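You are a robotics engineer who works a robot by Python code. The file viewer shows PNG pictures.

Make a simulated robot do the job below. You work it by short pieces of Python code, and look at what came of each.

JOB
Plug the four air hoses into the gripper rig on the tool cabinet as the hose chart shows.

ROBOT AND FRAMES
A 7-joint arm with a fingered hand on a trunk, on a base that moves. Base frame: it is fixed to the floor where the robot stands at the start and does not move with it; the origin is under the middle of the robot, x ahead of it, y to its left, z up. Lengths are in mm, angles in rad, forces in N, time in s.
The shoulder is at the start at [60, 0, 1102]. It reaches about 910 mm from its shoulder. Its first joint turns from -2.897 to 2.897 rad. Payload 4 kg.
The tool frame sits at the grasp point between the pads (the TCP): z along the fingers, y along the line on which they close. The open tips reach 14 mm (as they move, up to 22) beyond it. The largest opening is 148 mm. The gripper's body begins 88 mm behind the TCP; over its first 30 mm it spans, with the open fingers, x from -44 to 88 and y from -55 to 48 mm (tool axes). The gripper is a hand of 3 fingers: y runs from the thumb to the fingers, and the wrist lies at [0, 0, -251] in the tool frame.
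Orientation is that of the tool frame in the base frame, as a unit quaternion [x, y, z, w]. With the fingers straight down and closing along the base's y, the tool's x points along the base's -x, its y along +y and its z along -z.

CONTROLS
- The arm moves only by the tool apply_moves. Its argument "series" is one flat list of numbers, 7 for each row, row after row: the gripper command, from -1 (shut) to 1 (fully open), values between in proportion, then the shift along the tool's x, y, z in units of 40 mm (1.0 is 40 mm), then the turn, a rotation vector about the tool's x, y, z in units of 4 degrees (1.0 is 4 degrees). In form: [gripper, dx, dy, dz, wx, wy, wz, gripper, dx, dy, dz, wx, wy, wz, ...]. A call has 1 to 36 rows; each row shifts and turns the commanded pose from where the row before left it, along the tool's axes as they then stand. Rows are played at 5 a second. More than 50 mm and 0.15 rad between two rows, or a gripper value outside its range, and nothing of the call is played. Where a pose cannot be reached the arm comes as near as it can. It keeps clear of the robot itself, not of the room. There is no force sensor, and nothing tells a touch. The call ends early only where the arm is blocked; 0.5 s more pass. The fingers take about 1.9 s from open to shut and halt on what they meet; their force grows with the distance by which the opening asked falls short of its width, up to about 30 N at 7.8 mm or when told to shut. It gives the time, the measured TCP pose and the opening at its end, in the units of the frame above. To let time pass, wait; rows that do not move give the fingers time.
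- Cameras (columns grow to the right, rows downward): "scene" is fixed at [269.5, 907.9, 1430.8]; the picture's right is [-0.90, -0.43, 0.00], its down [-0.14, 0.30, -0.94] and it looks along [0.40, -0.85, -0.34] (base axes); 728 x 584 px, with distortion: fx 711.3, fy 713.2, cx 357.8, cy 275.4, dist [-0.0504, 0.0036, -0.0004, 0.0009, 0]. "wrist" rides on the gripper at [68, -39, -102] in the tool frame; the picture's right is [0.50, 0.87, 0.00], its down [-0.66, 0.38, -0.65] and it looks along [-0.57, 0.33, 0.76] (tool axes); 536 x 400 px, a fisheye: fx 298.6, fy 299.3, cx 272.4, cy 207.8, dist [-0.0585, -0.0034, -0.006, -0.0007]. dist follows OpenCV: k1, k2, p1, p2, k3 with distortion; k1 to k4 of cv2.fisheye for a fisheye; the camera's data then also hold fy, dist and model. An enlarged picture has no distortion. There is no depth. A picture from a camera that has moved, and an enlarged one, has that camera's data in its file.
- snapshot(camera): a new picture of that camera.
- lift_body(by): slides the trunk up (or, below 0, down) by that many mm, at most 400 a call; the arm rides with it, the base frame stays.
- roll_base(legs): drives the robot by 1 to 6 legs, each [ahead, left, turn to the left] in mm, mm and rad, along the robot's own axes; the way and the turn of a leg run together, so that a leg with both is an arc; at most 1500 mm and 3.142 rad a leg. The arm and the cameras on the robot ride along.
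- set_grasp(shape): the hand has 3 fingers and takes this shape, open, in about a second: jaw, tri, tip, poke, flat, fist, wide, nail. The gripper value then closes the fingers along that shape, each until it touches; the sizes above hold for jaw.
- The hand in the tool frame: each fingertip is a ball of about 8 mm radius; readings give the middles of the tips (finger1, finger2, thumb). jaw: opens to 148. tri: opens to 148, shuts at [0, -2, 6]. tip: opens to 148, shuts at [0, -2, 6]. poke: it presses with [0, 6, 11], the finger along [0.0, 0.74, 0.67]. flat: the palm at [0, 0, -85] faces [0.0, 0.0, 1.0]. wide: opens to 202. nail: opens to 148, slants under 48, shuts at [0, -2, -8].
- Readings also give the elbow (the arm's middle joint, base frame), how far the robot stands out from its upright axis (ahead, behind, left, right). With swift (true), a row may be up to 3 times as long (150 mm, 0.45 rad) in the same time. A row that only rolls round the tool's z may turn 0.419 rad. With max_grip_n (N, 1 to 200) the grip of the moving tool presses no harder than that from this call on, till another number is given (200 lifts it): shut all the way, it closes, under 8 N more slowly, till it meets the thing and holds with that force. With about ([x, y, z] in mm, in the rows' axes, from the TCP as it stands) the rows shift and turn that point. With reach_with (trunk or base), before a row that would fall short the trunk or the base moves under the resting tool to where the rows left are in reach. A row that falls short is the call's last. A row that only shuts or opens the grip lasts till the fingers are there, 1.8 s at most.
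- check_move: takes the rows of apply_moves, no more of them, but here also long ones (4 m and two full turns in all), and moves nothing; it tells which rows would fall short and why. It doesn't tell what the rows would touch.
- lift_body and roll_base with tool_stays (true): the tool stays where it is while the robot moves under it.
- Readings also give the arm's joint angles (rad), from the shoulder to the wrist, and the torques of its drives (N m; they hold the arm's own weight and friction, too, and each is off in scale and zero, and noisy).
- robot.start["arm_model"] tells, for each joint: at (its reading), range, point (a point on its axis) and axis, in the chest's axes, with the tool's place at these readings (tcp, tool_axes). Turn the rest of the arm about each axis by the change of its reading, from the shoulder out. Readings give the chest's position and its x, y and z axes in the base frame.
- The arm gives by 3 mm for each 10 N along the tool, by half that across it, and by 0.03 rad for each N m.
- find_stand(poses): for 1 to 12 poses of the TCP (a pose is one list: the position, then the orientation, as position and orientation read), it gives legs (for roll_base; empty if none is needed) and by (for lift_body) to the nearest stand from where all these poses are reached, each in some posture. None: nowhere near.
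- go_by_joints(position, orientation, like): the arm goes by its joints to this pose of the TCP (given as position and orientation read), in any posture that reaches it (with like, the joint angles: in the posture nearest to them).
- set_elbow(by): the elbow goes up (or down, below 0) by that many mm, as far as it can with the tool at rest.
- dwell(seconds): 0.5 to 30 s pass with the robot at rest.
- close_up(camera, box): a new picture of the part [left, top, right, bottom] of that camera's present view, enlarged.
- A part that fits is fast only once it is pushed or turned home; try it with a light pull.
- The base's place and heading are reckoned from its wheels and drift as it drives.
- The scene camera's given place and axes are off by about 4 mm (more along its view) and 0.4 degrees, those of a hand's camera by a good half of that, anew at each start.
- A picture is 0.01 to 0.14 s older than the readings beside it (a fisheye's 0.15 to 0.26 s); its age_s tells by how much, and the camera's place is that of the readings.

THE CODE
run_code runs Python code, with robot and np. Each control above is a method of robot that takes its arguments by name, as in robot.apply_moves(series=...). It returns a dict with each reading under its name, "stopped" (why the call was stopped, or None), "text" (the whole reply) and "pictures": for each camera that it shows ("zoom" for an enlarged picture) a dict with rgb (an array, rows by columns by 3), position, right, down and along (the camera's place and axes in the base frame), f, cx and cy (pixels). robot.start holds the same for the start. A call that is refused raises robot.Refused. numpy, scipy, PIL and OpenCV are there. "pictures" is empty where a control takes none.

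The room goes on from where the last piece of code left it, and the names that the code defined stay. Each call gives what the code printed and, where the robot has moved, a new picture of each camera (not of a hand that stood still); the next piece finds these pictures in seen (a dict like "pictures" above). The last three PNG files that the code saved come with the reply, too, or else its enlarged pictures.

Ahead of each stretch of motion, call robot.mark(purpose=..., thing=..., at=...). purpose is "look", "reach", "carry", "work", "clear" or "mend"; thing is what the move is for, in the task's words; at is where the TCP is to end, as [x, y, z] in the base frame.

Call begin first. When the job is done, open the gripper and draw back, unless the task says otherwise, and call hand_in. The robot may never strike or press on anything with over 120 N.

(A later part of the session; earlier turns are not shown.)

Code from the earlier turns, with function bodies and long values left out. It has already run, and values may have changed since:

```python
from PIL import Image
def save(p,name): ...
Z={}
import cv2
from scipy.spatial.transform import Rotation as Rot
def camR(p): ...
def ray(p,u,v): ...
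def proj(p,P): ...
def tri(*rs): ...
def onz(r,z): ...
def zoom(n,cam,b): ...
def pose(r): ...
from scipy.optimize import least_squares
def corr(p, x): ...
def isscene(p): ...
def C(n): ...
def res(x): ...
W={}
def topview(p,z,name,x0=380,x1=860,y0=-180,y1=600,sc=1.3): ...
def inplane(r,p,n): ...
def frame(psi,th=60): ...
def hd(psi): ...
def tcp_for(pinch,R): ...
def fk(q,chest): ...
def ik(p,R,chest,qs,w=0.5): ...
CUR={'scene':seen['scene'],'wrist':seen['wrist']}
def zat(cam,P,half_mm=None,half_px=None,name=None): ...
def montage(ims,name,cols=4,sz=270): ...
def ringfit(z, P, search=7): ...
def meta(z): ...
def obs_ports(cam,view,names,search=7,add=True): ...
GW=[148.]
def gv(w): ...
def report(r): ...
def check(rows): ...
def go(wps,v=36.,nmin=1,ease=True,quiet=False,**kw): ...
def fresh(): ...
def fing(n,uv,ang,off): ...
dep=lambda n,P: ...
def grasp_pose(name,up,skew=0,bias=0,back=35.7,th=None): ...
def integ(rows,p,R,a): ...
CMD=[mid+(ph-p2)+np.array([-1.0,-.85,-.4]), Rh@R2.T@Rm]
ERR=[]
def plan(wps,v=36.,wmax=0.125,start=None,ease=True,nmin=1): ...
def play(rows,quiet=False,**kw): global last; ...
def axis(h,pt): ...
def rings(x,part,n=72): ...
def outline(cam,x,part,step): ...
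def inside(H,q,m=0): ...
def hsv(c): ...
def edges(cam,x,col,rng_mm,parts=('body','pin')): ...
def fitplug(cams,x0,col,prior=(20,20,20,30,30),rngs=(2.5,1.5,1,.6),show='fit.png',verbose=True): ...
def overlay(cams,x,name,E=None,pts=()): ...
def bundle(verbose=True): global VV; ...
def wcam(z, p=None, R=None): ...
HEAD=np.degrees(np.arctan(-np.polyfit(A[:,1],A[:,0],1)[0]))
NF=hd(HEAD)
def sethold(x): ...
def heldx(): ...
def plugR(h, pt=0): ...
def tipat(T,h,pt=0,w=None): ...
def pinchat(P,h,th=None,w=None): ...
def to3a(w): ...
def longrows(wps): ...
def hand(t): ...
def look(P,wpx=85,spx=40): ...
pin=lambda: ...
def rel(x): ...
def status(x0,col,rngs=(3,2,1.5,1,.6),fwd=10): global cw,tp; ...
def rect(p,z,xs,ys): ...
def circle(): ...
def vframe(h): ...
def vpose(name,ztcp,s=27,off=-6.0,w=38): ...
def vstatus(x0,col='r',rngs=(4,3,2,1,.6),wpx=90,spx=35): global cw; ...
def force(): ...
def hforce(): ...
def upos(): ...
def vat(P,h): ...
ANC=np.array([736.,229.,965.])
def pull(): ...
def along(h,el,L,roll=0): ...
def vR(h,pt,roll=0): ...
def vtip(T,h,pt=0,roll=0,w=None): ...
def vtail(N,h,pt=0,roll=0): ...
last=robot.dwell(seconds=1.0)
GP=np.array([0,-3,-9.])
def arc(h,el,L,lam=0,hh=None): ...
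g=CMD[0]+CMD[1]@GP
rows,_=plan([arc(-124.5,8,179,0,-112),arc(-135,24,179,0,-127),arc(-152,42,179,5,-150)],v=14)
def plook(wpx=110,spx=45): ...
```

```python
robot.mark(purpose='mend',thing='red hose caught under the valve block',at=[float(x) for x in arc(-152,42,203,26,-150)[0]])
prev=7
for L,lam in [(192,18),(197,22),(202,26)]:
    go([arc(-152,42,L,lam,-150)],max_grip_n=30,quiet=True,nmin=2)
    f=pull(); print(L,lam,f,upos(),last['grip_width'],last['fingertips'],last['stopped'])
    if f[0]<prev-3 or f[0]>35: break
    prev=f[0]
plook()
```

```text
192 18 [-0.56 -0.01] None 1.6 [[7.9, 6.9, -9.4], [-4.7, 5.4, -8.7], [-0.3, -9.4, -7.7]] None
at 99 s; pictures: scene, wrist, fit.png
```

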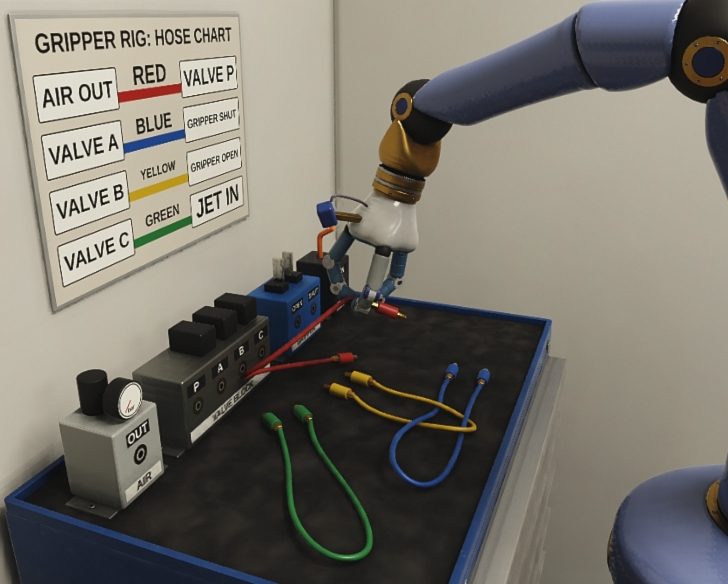

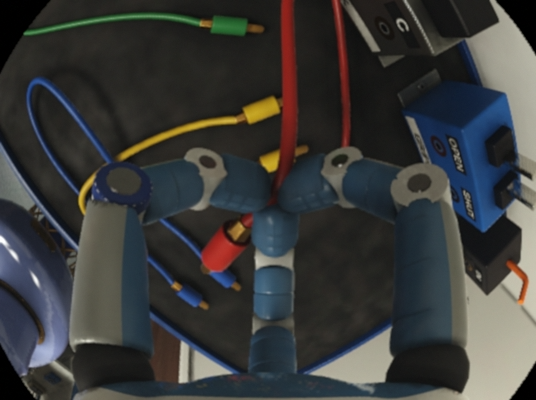

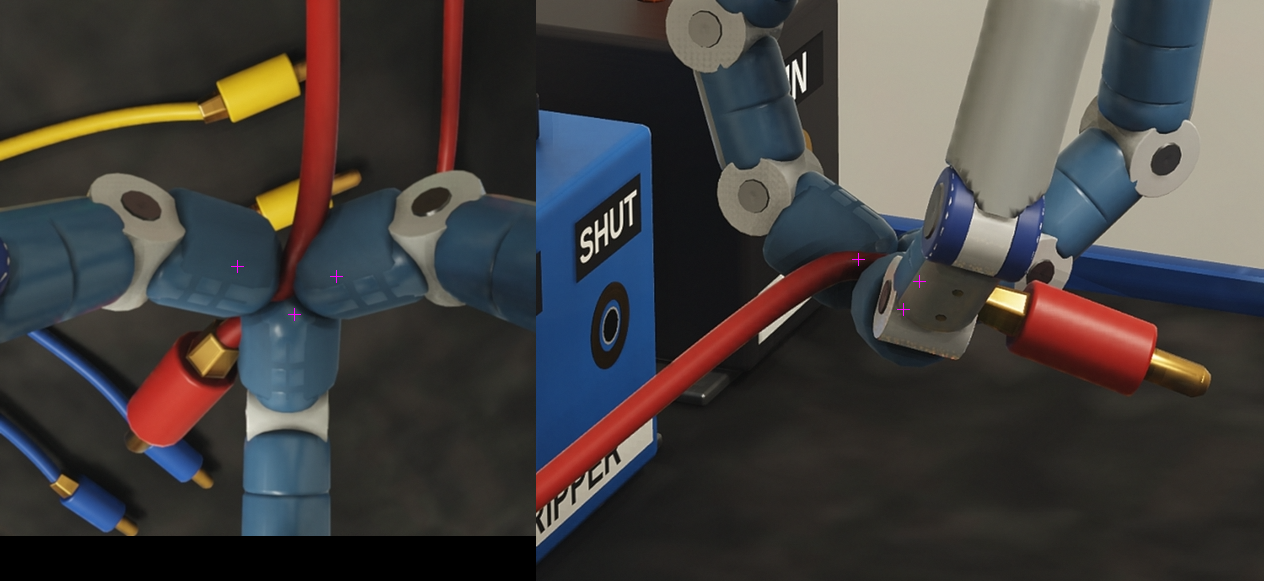

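```python
fresh(); z=zoom('a','scene',[200,270,440,460]); save(CUR['wrist'],'w.png')
topview(C(CUR['scene']),966,'top.png')
```

```text
at 99 s; pictures: a.png, w.png, top.png
```

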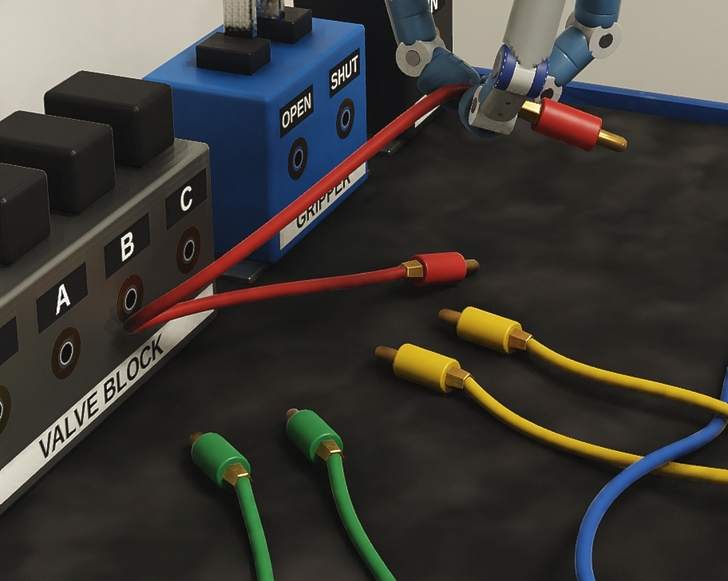

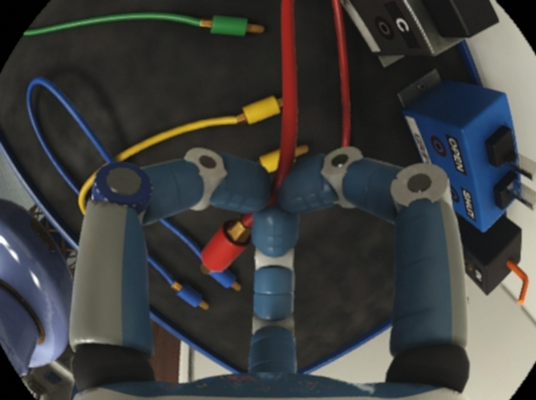

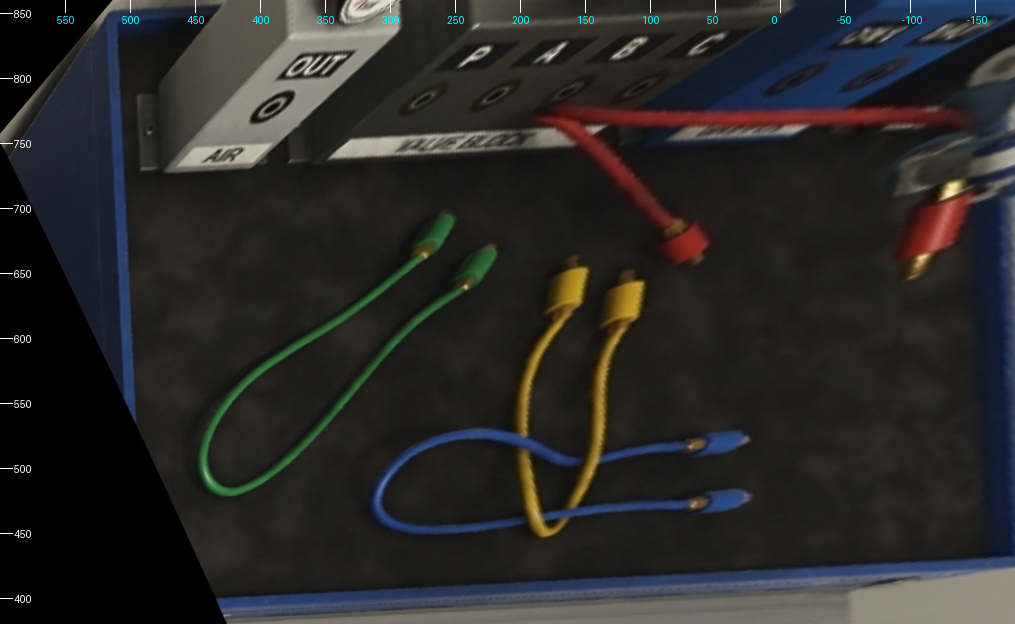

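```python
cw=wcam(Z['pr']); cs=C('sr')
T,e1=tri(ray(cw,137,446),ray(cs,672,382)); N,e2=tri(ray(cw,212,355),ray(cs,469,305)); d=T-N; print(T,e1,N,e2,np.linalg.norm(d))
x0=np.r_[T,np.degrees(np.arctan2(d[1],d[0])),np.degrees(np.arcsin(d[2]/np.linalg.norm(d)))]; print(x0)
x=fitplug([cw,cs],x0,'r'); rel(x); sethold(x); print(CMD, last['joint angles'], last["joints allow a turn about the tool's z of"])
```

```text
[ 557.51  133.72 1071.87] [0.76, 0.76] [ 591.88  153.54 1090.13] [0.21, 0.21] 43.67761786614847
[ 557.51  133.72 1071.87 -150.04  -24.7 ]
plug [ 556.66  135.16 1072.48 -152.4   -23.23] sd [0.24 0.3  0.18 0.79 0.43] n [93, 134] med 0.11612359452202164
  s 71.4 dist 11.5 left 10.5 up -4.4
  s 58.8 dist 10.4 left 9.5 up -3.9
  s 62.5 dist 7.7 left -5.5 up -5.0
held tip [-63.21  -6.43  -7.46] axis [-1.   -0.04  0.09]
[array([ 613.93,  160.81, 1084.91]), array([[ 0.82,  0.5 ,  0.27],
       [ 0.48, -0.87,  0.15],
       [ 0.31,  0.  , -0.95]])] [-0.489, 0.363, -0.759, 1.677, 0.539, 1.018, 0.59] [2.793, -3.84]
at 99 s; pictures: fit.png
```

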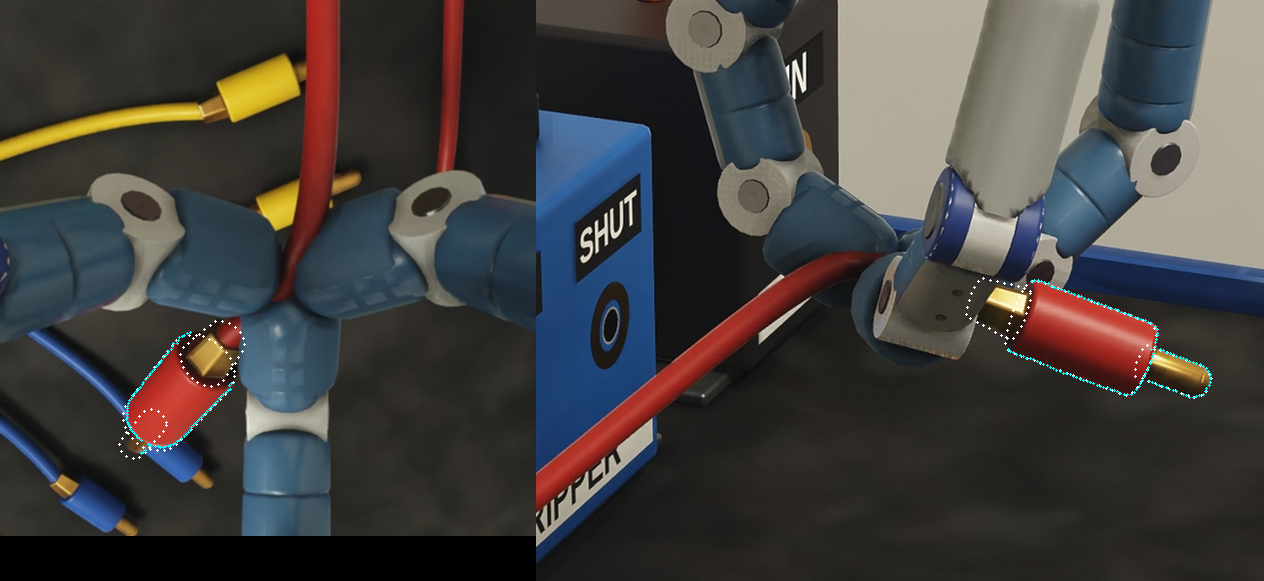

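```python
fresh(); wf=wcam(CUR['wrist']); sf=C(CUR['scene'])
def tool(P): return CMD[1].T@(np.array(P)-CMD[0])
K1,e=tri(ray(cw,433,204),ray(cs,209,195)); print(tool(K1),e)
K2,e=tri(ray(wf,423,183),ray(cs,170,28)); print(tool(K2),e)
for K in (K1,K2):
    k=tool(K); print('radial',k[:2]@[.866,.5],'tang',k[:2]@[.5,-.866])
print('disc radius', 33*np.linalg.norm(K1-cs['position'])/cs['f'], 37*np.linalg.norm(K2-cs['position'])/cs['f'])
zoom('a','scene',[300,190,440,330])
```

```text
[ 32.1    9.24 -15.53] [0.66, 0.66]
[ 49.23  18.02 -43.14] [0.52, 0.52]
radial 32.41994529848354 tang 8.054139238826616
radial 51.64178851938803 tang 9.006500593498599
disc radius 6.411525686036828 7.166230149484161
at 99 s; pictures: a.png
```

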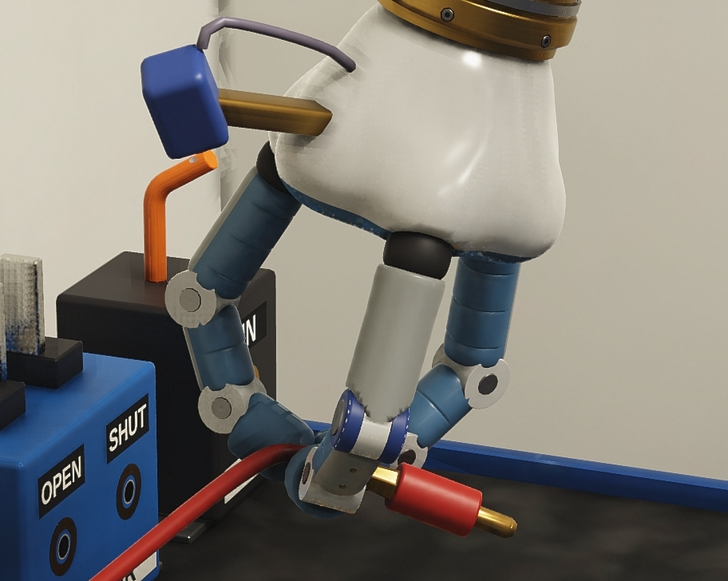

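```python
def hp(P,h,lam=5,w=0): return (np.array(P,float),vframe(h)@Rot.from_euler('y',lam,degrees=True).as_matrix(),w)
wps=[hp([606,172,1150],-143,12),hp([598,200,1215],-120,5)]
rest=[hp([590,280,1230],-50,5),hp([610,335,1130],0,5),vtip(W['P']-25*NF,HEAD,0,0,0)]
check(longrows(wps+rest))
robot.mark(purpose='carry',thing='red hose to VALVE P',at=[float(v) for v in rest[-1][0]])
go(wps,v=30)
```

```text
every row is in reach
fingertips at the last pose, as now bent (base frame): [[633.0, 345.0, 1008.0], [646.0, 344.0, 1009.0], [643.0, 330.0, 1008.0]]
t 101.4 stopped None tcp [ 599.7  200.  1216.1] pinch [ 608.23  195.73 1210.16] head 150.32 lean 4.92 roll 4.92 w 1.6
  tips [[7.9, 6.9, -9.4], [-5.1, 3.3, -8.8], [0.6, -9.1, -9.5]] 
  q [-0.442, 0.459, -0.696, 1.079, 0.37, 1.667, 0.361] elbow [273.0, 224.6, 1390.9] 
  tq [0.2, -12.41, -1.82, -5.96, 0.19, 0.02, 0.07]
  meas-cmd [ 1.7 -0.   1.1] [-0.17 -0.14  0.31] fk-cmd [-0.39  1.46  1.45] chest [47.0, 171.0, 1101.7]
at 101 s; pictures: scene, wrist
```

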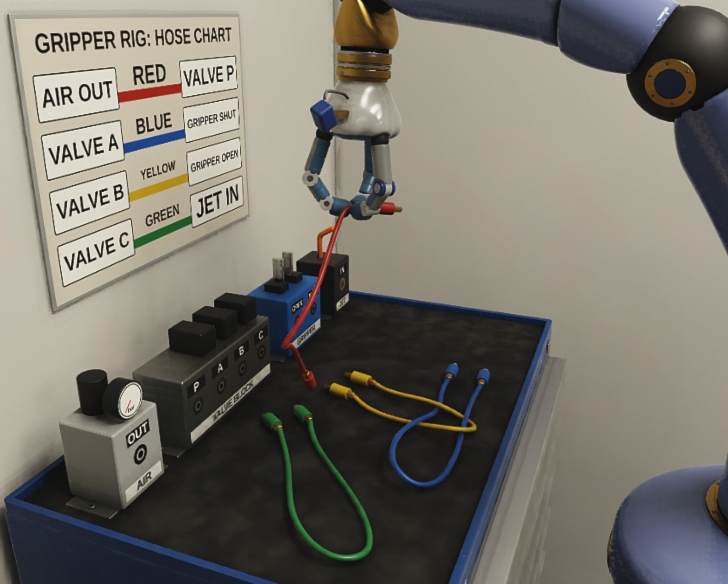

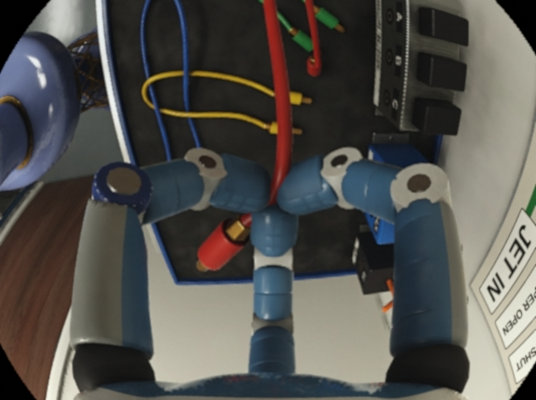

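```python
fresh(); a=zoom('a','scene',[230,290,380,410]); b=zoom('b','wrist',[250,0,370,110])
```

```text
at 104 s; pictures: a.png, b.png
```

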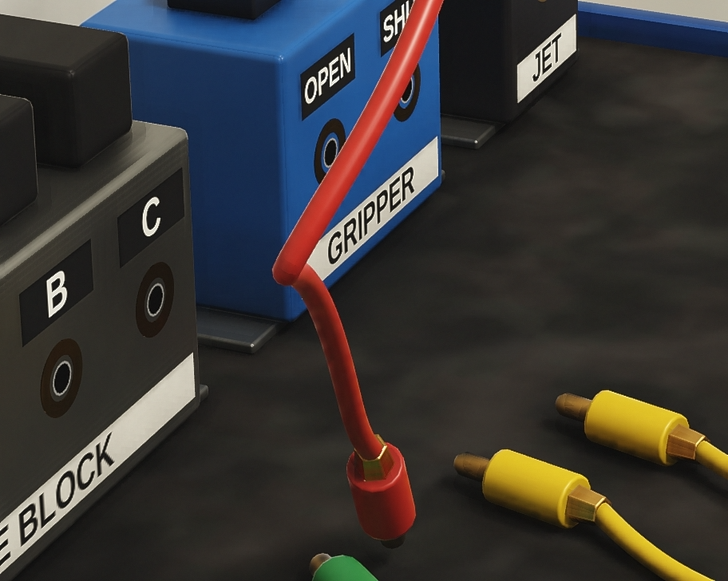

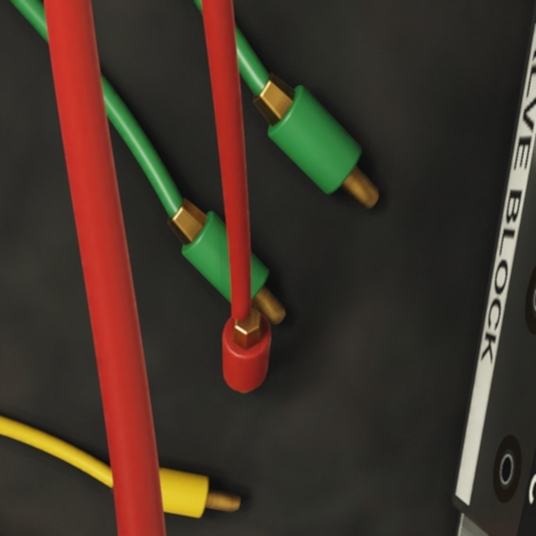

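```python
wps=[hp([596,222,1252],-100,5),hp([606,310,1262],-45,5),hp([630,385,1232],-5,5),hp([636,378,1140],3,5)]
check(longrows(wps))
go(wps,v=30)
```

```text
would fall short: row 2, 3, 4 (row 2: joint 6 at its end (1 is at the shoulder); short by 20.0 mm and 0.209 rad; another posture of the arm reaches the last pose; with reach_with the robot looks for a place from which the rows are in reach)
fingertips at the last pose, as now bent (base frame): [[628.0, 384.0, 1151.0], [641.0, 383.0, 1150.0], [637.0, 369.0, 1150.0]]
t 106.4 stopped None tcp [ 599.   292.8 1263.8] pinch [ 606.58  298.67 1257.94] head -145.2 lean 4.84 roll 4.78 w 1.6
  tips [[6.4, 7.1, -9.0], [-5.1, 3.3, -8.8], [0.6, -9.1, -9.5]] 
  q [-0.199, 0.651, 0.009, 0.499, 0.084, 2.011, -0.368] elbow [334.7, 214.6, 1349.3] 
  tq [-0.02, -15.6, -0.12, -5.12, 0.11, 0.05, 0.02]
  meas-cmd [-37.  -85.2 123.8] [  0.59  -0.54 -58.26] fk-cmd [-36.36 -85.28 123.49] chest [46.7, 171.2, 1102.4]
at 106 s; pictures: scene, wrist
```

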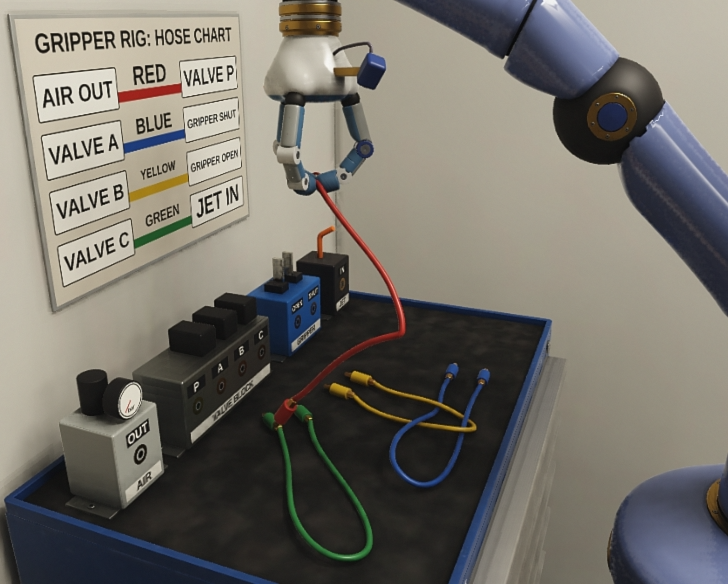

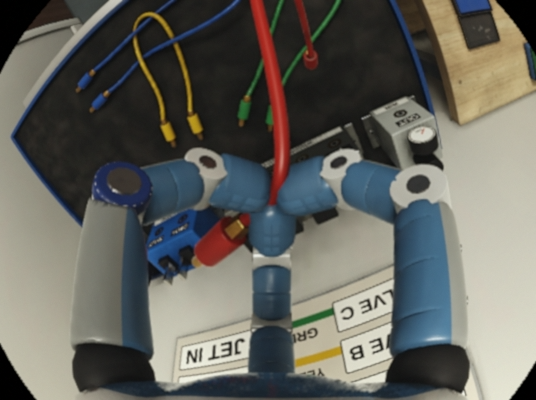

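```python
print(last['text']); 
print(robot.start['arm_model'])
```

```text
time_s: 106.4
position: [599.0, 292.8, 1263.8]
orientation: [0.463, 0.885, 0.025, -0.034]
grip_width: 1.6
shape: nail
fingertips: [[6.4, 7.1, -9.0], [-5.1, 3.3, -8.8], [0.6, -9.1, -9.5]]
joint angles: [-0.199, 0.651, 0.009, 0.499, 0.084, 2.011, -0.368]
joint torques: [-0.02, -15.6, -0.12, -5.12, 0.11, 0.05, 0.02]
elbow: [334.7, 214.6, 1349.3]
out of reach, approached as far as the arm can: row 11 (row 11: joint 6 at its end (1 is at the shoulder); short by 14.0 mm and 0.122 rad)
joints allow a turn about the tool's z of: [3.491, -2.793]
trunk travel left (down, up): [-537.0, 53.0]
robot x, y, heading: [45.7, 172.9, 0.003]
stands out: [615.0, 330.0, 342.0, 300.0]
chest position: [46.7, 171.2, 1102.4]
chest axes: [[1.0, -0.0007, 0.0], [0.0007, 1.0, -0.0003], [0.0, 0.0003, 1.0]]
{'at': [-0.46845, -0.25691, -0.7025, 1.6989, -0.16528, 1.63956, -1.79996], 'range': [[-2.86234, 2.86234], [-1.46608, 2.05949], [-2.56563, 2.56563], [0.03491, 2.56563], [-2.86234, 2.86234], [-2.00713, 2.00713], [-3.00197, 3.00197]], 'point': [[60.0, 0.0, -161.7], [60.0, 0.0, 0.2], [37.1, -11.6, 97.9], [18.4, -47.5, 332.8], [115.2, -76.3, 375.9], [328.9, -126.1, 391.0], [328.9, -126.1, 321.0]], 'axis': [[0.0, 0.0, -1.0], [-0.4515, 0.8923, 0.0], [-0.2266, -0.1147, 0.9672], [0.2131, 0.9631, 0.1642], [0.9716, -0.2266, 0.0686], [0.2272, 0.9739, 0.0], [0.0, 0.0001, -1.0]], 'slides': [False, False, False, False, False, False, False], 'tcp': [328.9, -126.1, 140.3], 'tool_axes': [[-1.0, 0.0, 0.0], [0.0, 1.0, 0.0001], [0.0, 0.0001, -1.0]]}
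at 106 s; pictures: none, as the robot has not moved
```

```python
p,R=pose(last); pf,Rf,_=fk(np.array(last['joint angles']),np.array([46,171,1102.])); print(p,pf,np.degrees(Rot.from_matrix(R@Rf.T).as_rotvec()))
print(np.round(np.mean(ERR[-14:-1],0),2),np.round(np.std(ERR[-14:-1],0),2)); ERR.pop()
CMD[0]=(p+pf)/2-[0.2,0.7,1.0]; CMD[1]=R
fresh(); wf=wcam(CUR['wrist']); sf=C(CUR['scene'])
print('r1 body',tri(ray(wf,311,61),ray(sf,286,411)))
for zz in (1240,1225,1210):
    wps=[hp([615,345,zz+5],-28,5),hp([630,385,zz-20],-5,5),hp([636,378,1140],3,5)]
    check(plan(wps,v=30)[0])
```

```text
[ 599.   292.8 1263.8] [ 599.64  292.72 1263.49] [ 0.02  0.01 -0.13]
[ 0.8   1.03  0.29 -0.08  0.09  0.02] [2.64 1.19 1.68 0.16 0.33 0.19]
r1 body (array([ 605.55,  350.2 , 1041.89]), [1.52, 1.52])
would fall short: row 2, 4, 5, 6, 7 (row 2: joint 6 at its end (1 is at the shoulder); short by 12.0 mm and 0.087 rad; another posture of the arm reaches the last pose; with reach_with the robot looks for a place from which the rows are in reach)
fingertips at the last pose, as now bent (base frame): [[631.0, 385.0, 1152.0], [643.0, 383.0, 1151.0], [638.0, 371.0, 1151.0]]
would fall short: row 3, 5, 6, 7 (row 3: joint 6 at its end (1 is at the shoulder); short by 9.0 mm and 0.07 rad; another posture of the arm reaches the last pose; with reach_with the robot looks for a place from which the rows are in reach)
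fingertips at the last pose, as now bent (base frame): [[631.0, 385.0, 1152.0], [643.0, 383.0, 1151.0], [638.0, 371.0, 1151.0]]
would fall short: row 6, 7, 8 (row 6: joint 6 at its end (1 is at the shoulder); short by 8.0 mm and 0.052 rad; another posture of the arm reaches the last pose; with reach_with the robot looks for a place from which the rows are in reach)
fingertips at the last pose, as now bent (base frame): [[631.0, 385.0, 1152.0], [643.0, 383.0, 1151.0], [638.0, 371.0, 1151.0]]
at 109 s; pictures: scene, wrist
```

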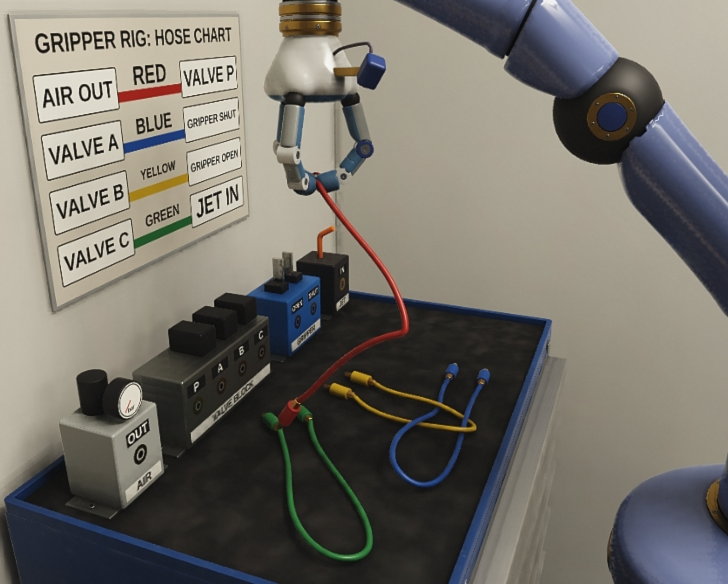

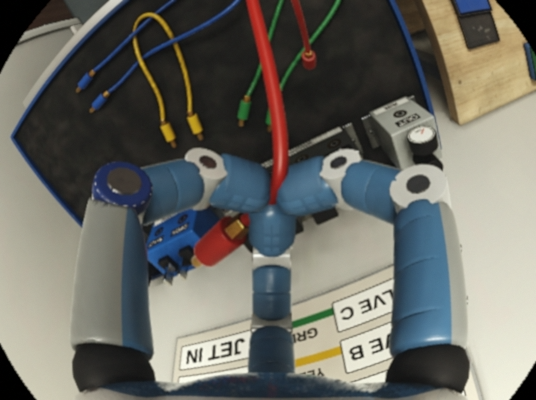

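```python
def ok(rows):
    t=robot.check_move(series=[float(x) for x in np.array(rows)[:36].ravel()])['text']
    good=t.startswith('every row is in reach')
    if not good: print(t)
    return good
def cgo(wps,v=36.,nmin=1,ease=True,quiet=False,**kw):
    rows,_=plan(wps,v=v,nmin=nmin,ease=ease)
    if len(rows)>36: assert ok(longrows(wps)), 'not in reach'
    assert ok(rows), 'not in reach'
    return play(rows,quiet=quiet,**kw)
wps=[hp([612,335,1240],-32,12),hp([628,378,1205],-6,12),hp([636,376,1135],3,7)]
cgo(wps,v=26)
```

```text
would fall short: row 2, 3, 4, 5, 6, 7, 8 (row 2: joint 6 at its end (1 is at the shoulder); short by 11.0 mm and 0.105 rad; another posture of the arm reaches the last pose; with reach_with the robot looks for a place from which the rows are in reach)
fingertips at the last pose, as now bent (base frame): [[631.0, 383.0, 1147.0], [643.0, 381.0, 1145.0], [639.0, 369.0, 1146.0]]
Traceback (most recent call last):
  File "code84", line 12, in <module>
    cgo(wps,v=26)
    ~~~^^^^^^^^^^
  File "code84", line 9, in cgo
    assert ok(rows), 'not in reach'
           ~~^^^^^^
AssertionError: not in reach
at 112 s; pictures: scene, wrist
```

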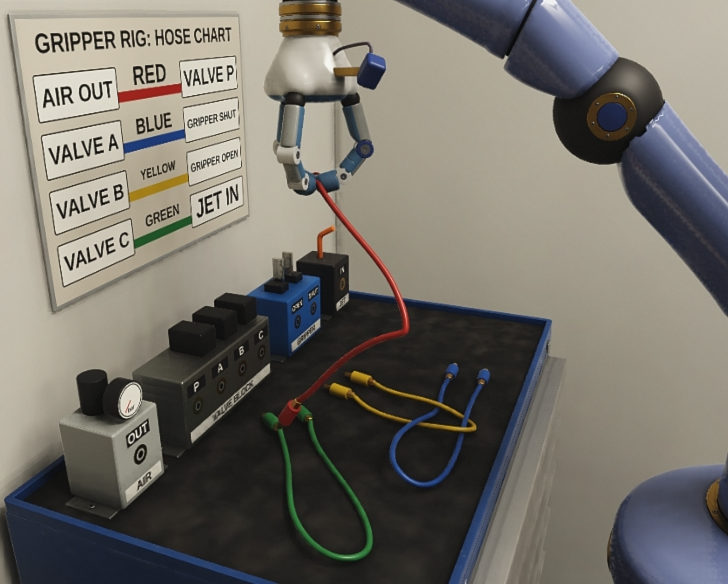

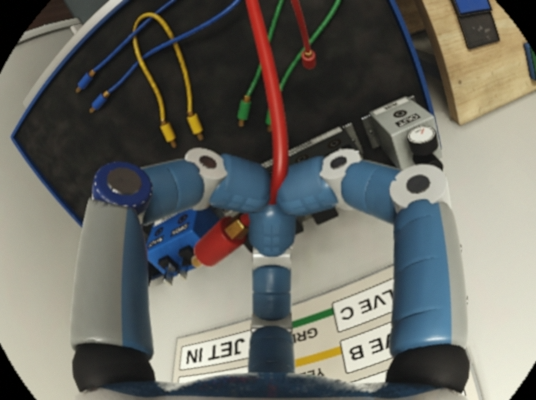

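```python
wps=[hp([612,335,1245],-32,-4),hp([628,378,1205],-6,-7),hp([636,376,1135],3,-6)]
cgo(wps,v=26)
```

```text
t 115.2 stopped None tcp [ 637.9  376.7 1135.3] pinch [ 638.02  386.24 1129.36] head -86.68 lean 6.43 roll -6.43 w 1.4
  tips [[6.7, 7.2, -9.0], [-6.1, 2.6, -9.0], [0.0, -8.3, -8.6]] 
  q [-0.314, 0.593, 0.134, 1.021, -0.117, 1.426, -1.197] elbow [312.1, 242.7, 1361.8] 
  tq [0.02, -15.61, 0.53, -6.13, -0.05, -0.1, 0.05]
  meas-cmd [1.9 0.7 0.3] [ 0.18 -0.42  0.34] fk-cmd [0.85 0.74 0.82] chest [46.8, 170.9, 1102.4]
at 115 s; pictures: scene, wrist
```

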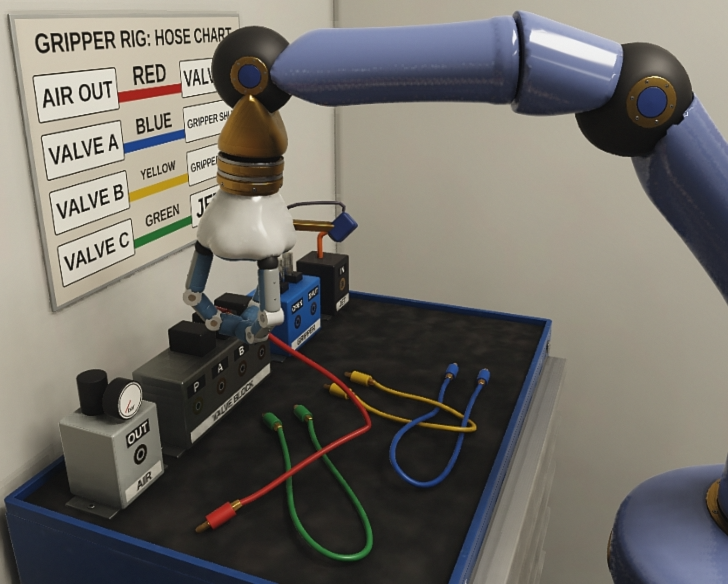

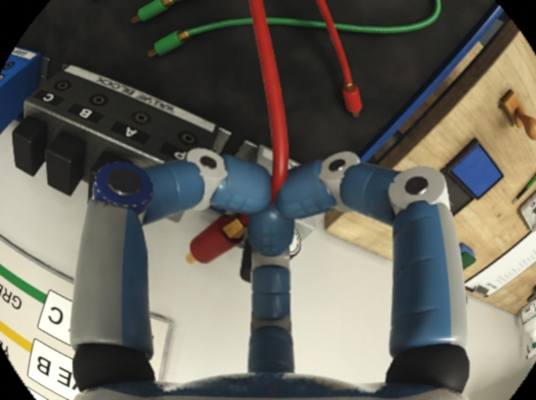

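```python
pre=vtip(W['P']-25*NF,HEAD,0,0,0); print(pre)
cgo([hp([636,345,1085],4,-6),pre],v=22)
robot.dwell(seconds=0.5)
look(W['P']-35*NF,wpx=70,spx=45); overlay([wcam(Z['pr']),C('sr')],heldx(),'fit.png',pts=[W['P'],W['A']])
```

```text
(array([643.42, 338.08, 998.75]), array([[-0.99, -0.09,  0.09],
       [-0.09,  1.  ,  0.01],
       [-0.09,  0.  , -1.  ]]), 0)
t 117.5 stopped None tcp [643.3 338.4 999.2] pinch [642.97 347.9  993.2 ] head -84.6 lean 5.39 roll -5.39 w 1.4
  tips [[6.2, 7.4, -9.9], [-4.7, 2.5, -8.7], [0.0, -8.3, -8.6]] 
  q [-0.227, 0.644, 0.136, 1.358, -0.124, 1.054, -1.279] elbow [329.2, 225.1, 1350.6] 
  tq [-0.36, -16.16, 0.58, -5.81, -0.03, -0.12, 0.07]
  meas-cmd [-0.12  0.32  0.45] [-0.13 -0.15  0.11] fk-cmd [0.26 0.84 1.04] chest [46.9, 171.0, 1102.4]
at 118 s; pictures: scene, wrist, fit.png
```

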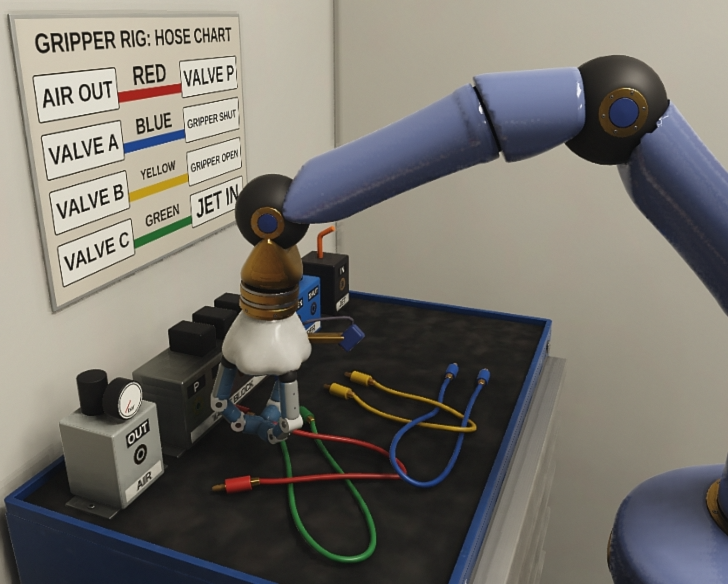

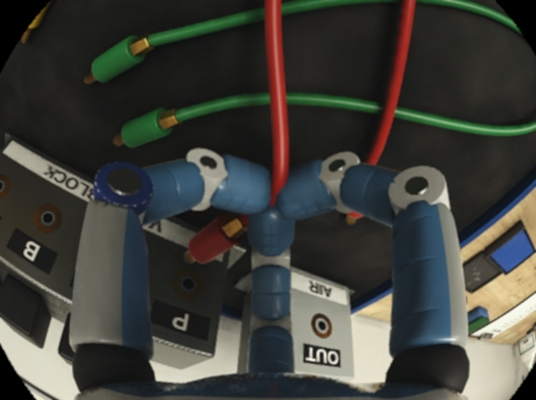

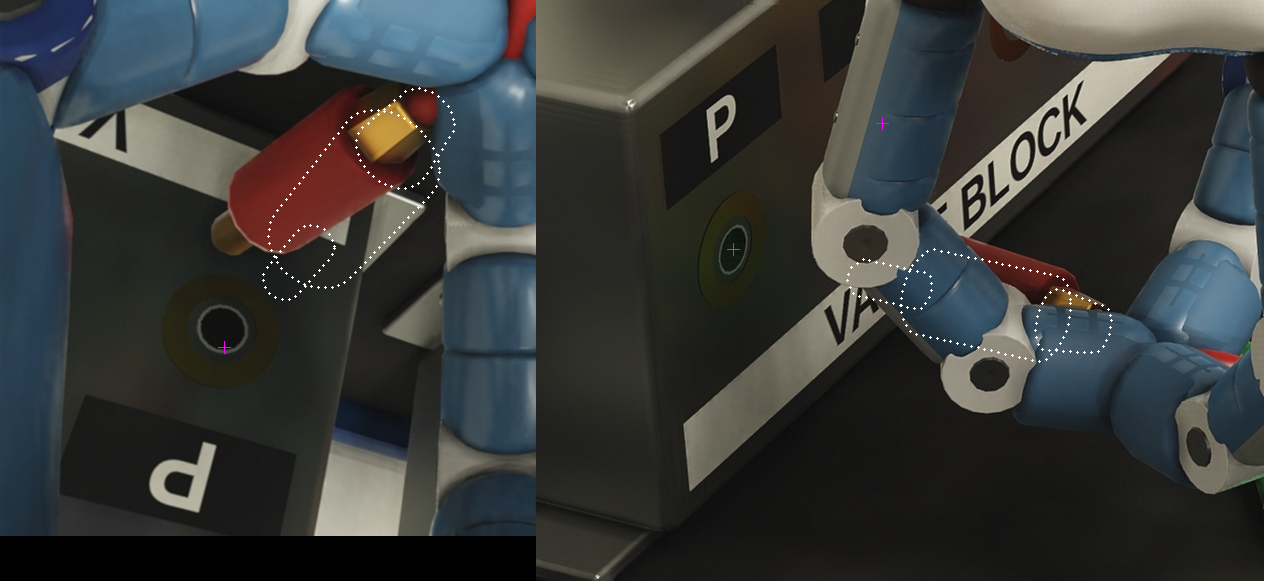

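```python
def portpose(names,search=6,show='rings.png',sig=(0.3,1.5)):
    # refines the tool pose from ports seen by the wrist camera; returns (p,R)
    obs=[];ims=[]
    for n in names:
        z=zat('wrist',W[n],half_px=40); c,r,sc,crop=ringfit(z,W[n],search); cv2.putText(crop,n,(4,18),0,.6,(0,255,0),2); ims.append(crop)
        cc=wcam(z); d=np.linalg.norm(W[n]-cc['position']); print(n,'off mm',((c-proj(cc,W[n]))*d/z['f']).round(2),'r',round(r,2),'sc',round(sc,1)); obs.append((meta(z),n,c,d/z['f']))
    def ps(x): return CMD[0]+x[3:],Rot.from_rotvec(np.radians(x[:3])).as_matrix()@CMD[1]
    def res(x):
        p,R=ps(x); r=[]
        for mt,n,c,k in obs: r+=list((proj(wcam(mt,p,R),W[n])-c)*k/0.25)
        return np.r_[r,x[:3]/sig[0],x[3:]/sig[1]]
    s=least_squares(res,np.zeros(6)); print('pose corr',s.x,'res',s.fun[:-6].round(1))
    if show: Image.fromarray(np.hstack(ims)).save(show)
    return ps(s.x)
pp,RR=portpose(['B','P','OUT'])
cw=wcam(Z['pr'],pp,RR); cs=C('sr')
# start from the nut and the tip as seen
N0=heldx()[:3]-45*axis(*heldx()[3:]); best=None
o,d=ray(cw,222,240); ts=np.arange(120,220,.2); cand=o+ts[:,None]*d; Nn,_=ray(cw,385,130); dn=ray(cw,385,130)[1]; Nn=Nn+dn*((N0-Nn)@dn)
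k=np.argmin(np.abs(np.linalg.norm(cand-Nn,axis=1)-45)+(ts<np.linalg.norm(Nn-o))*99); T=cand[k]; d=T-Nn
x0=np.r_[T,np.degrees(np.arctan2(d[1],d[0])),np.degrees(np.arcsin(d[2]/45))]; print(x0)
x=fitplug([cw,cs],x0,'r',prior=(5,5,5,10,10),rngs=(3,2,1.5,1,.6)); print('rel port', (x[:3]-W['P'])@np.array([NF,hd(HEAD+90),[0,0,1]]).T)
```

```text
B off mm [ 0.85 -4.65] r 4.26 sc 10.0
P off mm [-0.34 -3.47] r 4.23 sc 8.5
OUT off mm [-1.37 -3.88] r 4.69 sc 11.9
pose corr [ 0.01 -0.16  0.2   0.45  1.03  2.77] res [-0.   0.3 -0.  -0.5  0.1  0.4]
[ 708.16  328.42 1009.98   -6.53   -5.32]
plug [ 706.48  328.15 1011.05   -7.69   -2.3 ] sd [0.38 0.24 0.37 0.54 0.72] n [101, 31] med 0.10274613879394631
rel port [-25.02  -9.27  -0.91]
at 118 s; pictures: rings.png, fit.png
```

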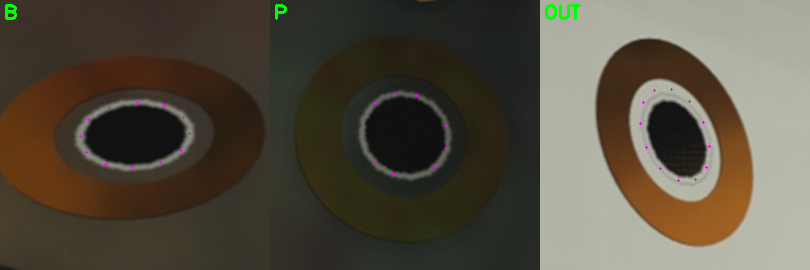

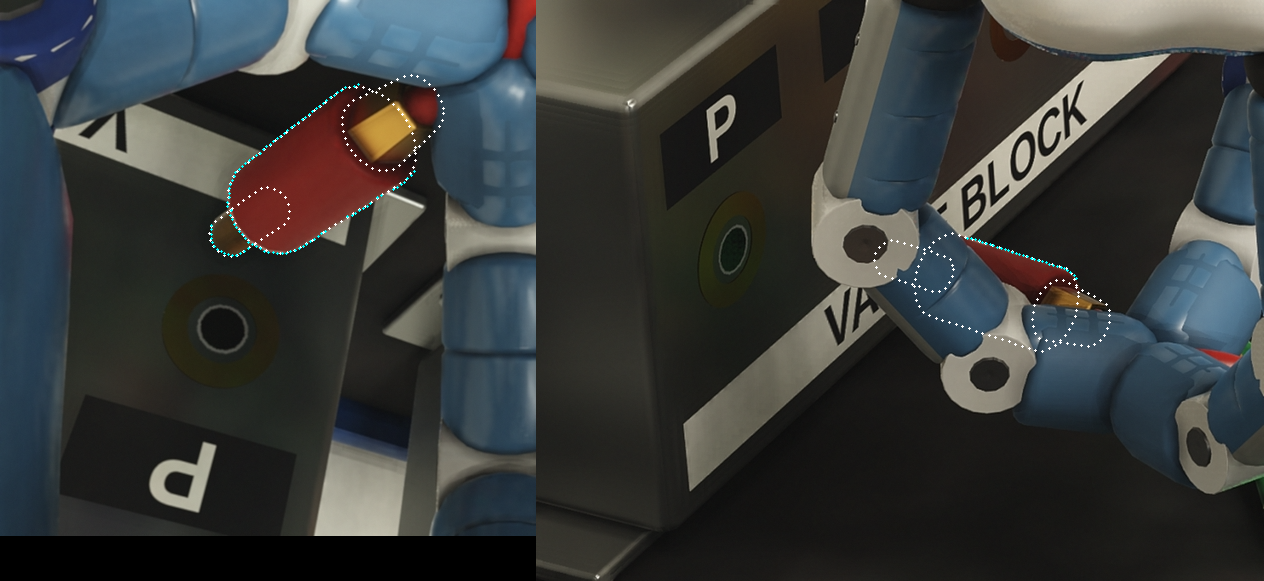

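```python
CMD[0],CMD[1]=pp,RR; sethold(x); rel(x)
def relport(x,n): return np.r_[(x[:3]-W[n])@np.array([NF,hd(HEAD+90),[0,0,1]]).T,x[3]-HEAD,x[4]].round(2)
cgo([vtip(W['P']-5*NF,HEAD,0,0,0)],v=12,nmin=4)
def meas(port,col,names,rngs=(2.5,1.5,1,.6),prior=(3,3,3,6,6),adopt=True,wpx=65,spx=40):
    global cw,cs
    look(W[port]-25*NF,wpx=wpx,spx=spx)
    if names:
        pp,RR=portpose(names,show=None,sig=(0.2,1.0))
        if adopt: CMD[0],CMD[1]=pp,RR
    cw=wcam(Z['pr']); cs=C('sr'); x=fitplug([cw,cs],heldx(),col,prior=prior,rngs=rngs); print('rel port (fwd,left,up,yaw,pitch)',relport(x,port)); rel(x); return x
x=meas('P','r',['B','OUT'])
```

```text
held tip [-61.91 -16.89  -3.69] axis [-0.96 -0.23  0.13]
  s 72.1 dist 8.7 left 8.1 up -3.1
  s 60.3 dist 6.5 left 5.8 up -2.8
  s 62.3 dist 6.7 left -5.8 up -3.5
t 119.3 stopped None tcp [ 664.3  336.2 1000.1] pinch [662.47 345.55 994.15] head -73.98 lean 7.87 roll -7.87 w 1.4
  tips [[6.2, 7.4, -9.9], [-4.7, 2.5, -8.7], [0.0, -8.3, -8.6]] 
  q [-0.175, 0.675, 0.185, 1.316, -0.14, 1.026, -1.473] elbow [341.7, 218.2, 1341.9] 
  tq [0.14, -16.25, 0.82, -5.74, 0.02, -0.24, 0.02]
  meas-cmd [ 1.46 -1.49  0.17] [-0.04 -0.1  -0.22] fk-cmd [ 1.26 -0.9  -1.14] chest [46.9, 171.0, 1102.4]
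B off mm [ 0.1  -0.79] r 4.22 sc 10.0
OUT off mm [ 1.16 -1.15] r 4.66 sc 11.6
pose corr [ 0.17  0.   -0.12  1.1   0.23  0.36] res [ 0.1 -0.1 -0.3  0.3]
plug [ 726.75  337.96 1012.52    2.6    -0.57] sd [0.43 0.39 0.53 0.68 0.94] n [112, 20] med 0.043983162962901536
rel port (fwd,left,up,yaw,pitch) [-4.25 -0.56  0.56 -0.47 -0.57]
  s 71.7 dist 9.1 left 8.2 up -4.0
  s 59.9 dist 7.0 left 6.0 up -3.6
  s 61.9 dist 7.1 left -5.6 up -4.4
at 119 s; pictures: scene, wrist, fit.png
```

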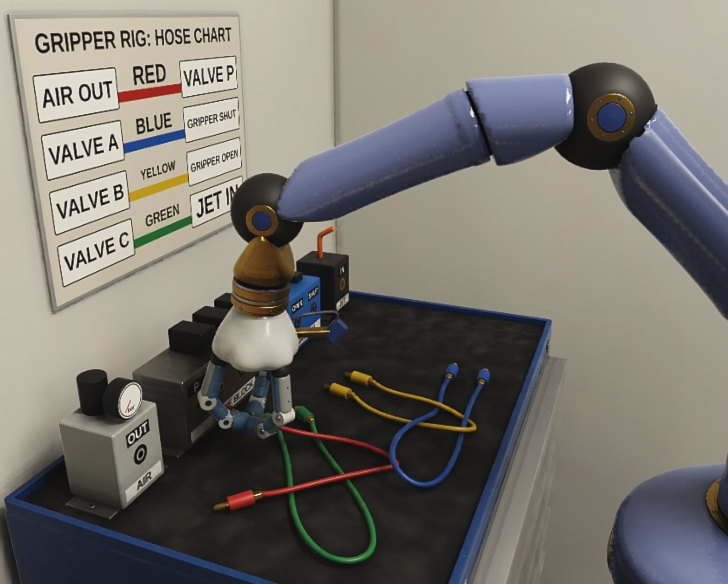

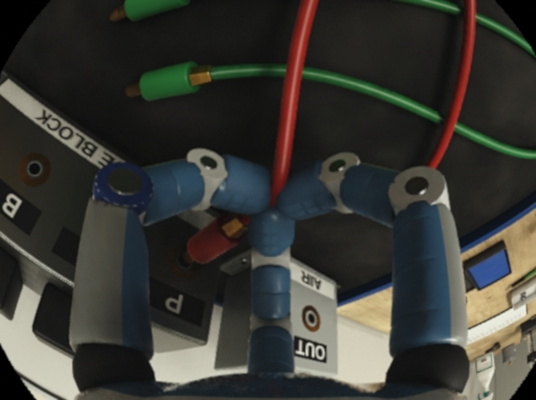

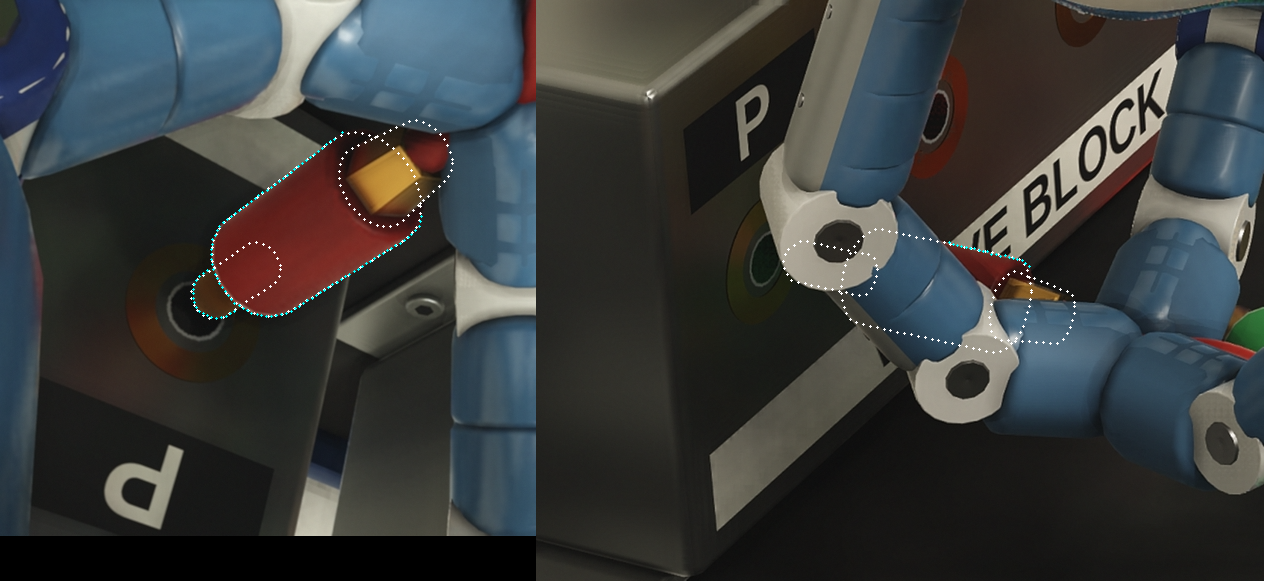

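```python
sethold(x); F0=pull(); print('F0',F0)
tgt=vtip(W['P']+7*NF,HEAD,0,0,0)
robot.mark(purpose='work',thing='red hose into VALVE P',at=[float(v) for v in vtip(W['P']+14*NF,HEAD,0,0,0)[0]])
cgo([tgt],v=4,nmin=3,quiet=True); print(pull(),last['fingertips'])
x=meas('P','r',['B','OUT'])
```

```text
held tip [-61.47 -17.36  -3.96] axis [-0.96 -0.23  0.14]
F0 [ 0.47 -0.2 ]
[4.4  1.22] [[6.2, 7.4, -9.9], [-4.7, 2.5, -8.7], [0.0, -8.3, -8.6]]
B off mm [1.38 1.48] r 4.17 sc 10.1
OUT off mm [-1.41 -0.56] r 5.08 sc 11.7
pose corr [ 0.11 -0.04 -0.   -1.78 -0.43  0.76] res [-0.1 -0.2  0.4  0.2]
plug [ 736.11  339.6  1011.07    4.15   -1.91] sd [0.46 0.54 0.74 0.93 1.32] n [103, 20] med 0.07718481414458059
rel port (fwd,left,up,yaw,pitch) [ 5.18  0.58 -0.9   1.08 -1.91]
  s 71.4 dist 9.9 left 8.7 up -4.7
  s 59.7 dist 7.4 left 6.2 up -3.9
  s 61.9 dist 7.1 left -5.3 up -4.8
at 121 s; pictures: scene, wrist, fit.png
```

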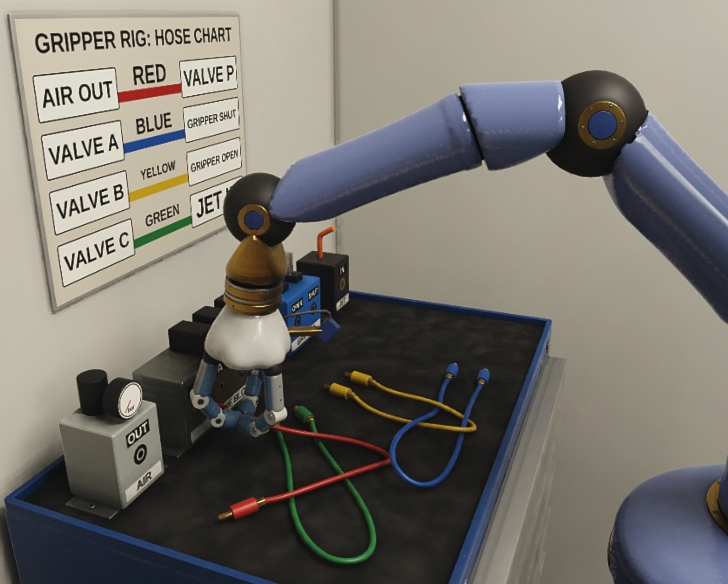

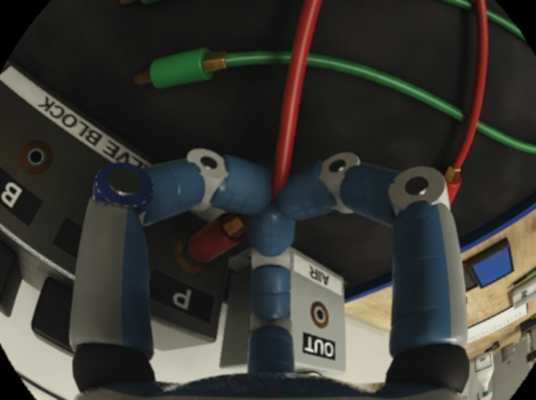

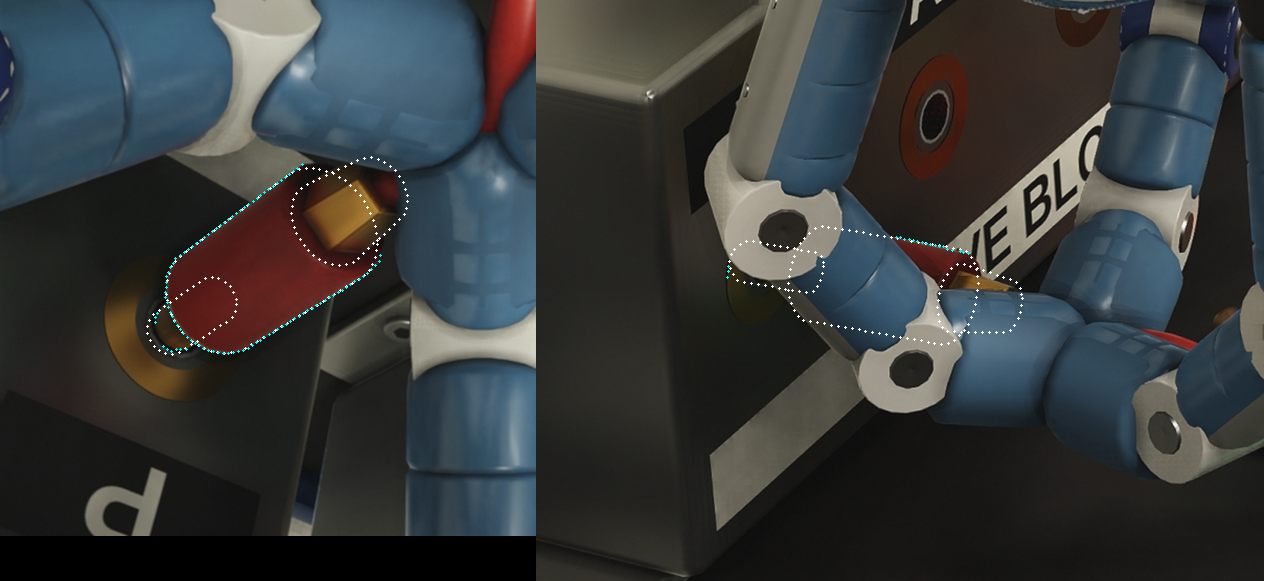

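```python
def adv(d,v=3,**kw):
    go([(CMD[0]+d*NF,CMD[1],GW[0])],v=v,nmin=2,quiet=True,**kw); f=pull(); print('adv',d,'F',f,last['fingertips'],last['stopped']); return f
f=adv(6)
if f[0]<20: f=adv(4)
x=meas('P','r',['B','OUT'],rngs=(3,2,1,.6))
```

```text
adv 6 F [6.68 2.1 ] [[6.2, 7.4, -9.9], [-4.7, 2.5, -8.7], [0.0, -8.3, -8.6]] None
adv 4 F [11.13  2.9 ] [[6.3, 7.6, -9.6], [-5.3, 2.8, -10.3], [0.0, -7.6, -8.5]] None
B off mm [-2.6   2.58] r 4.3 sc 10.1
OUT off mm [-2.4   1.59] r 5.1 sc 11.8
pose corr [ 0.04  0.02  0.06 -2.26  0.34 -1.12] res [ 0.  -0.2  0.4 -0.1]
plug [ 740.97  338.8  1012.41    2.08    1.59] sd [0.37 0.44 0.61 0.81 1.17] n [94, 25] med 0.05280191752541066
rel port (fwd,left,up,yaw,pitch) [ 9.99 -0.48  0.44 -0.99  1.59]
  s 69.1 dist 8.4 left 7.8 up -3.2
  s 56.8 dist 6.1 left 6.0 up -1.1
  s 59.1 dist 6.4 left -5.3 up -3.6
at 123 s; pictures: scene, wrist, fit.png
```

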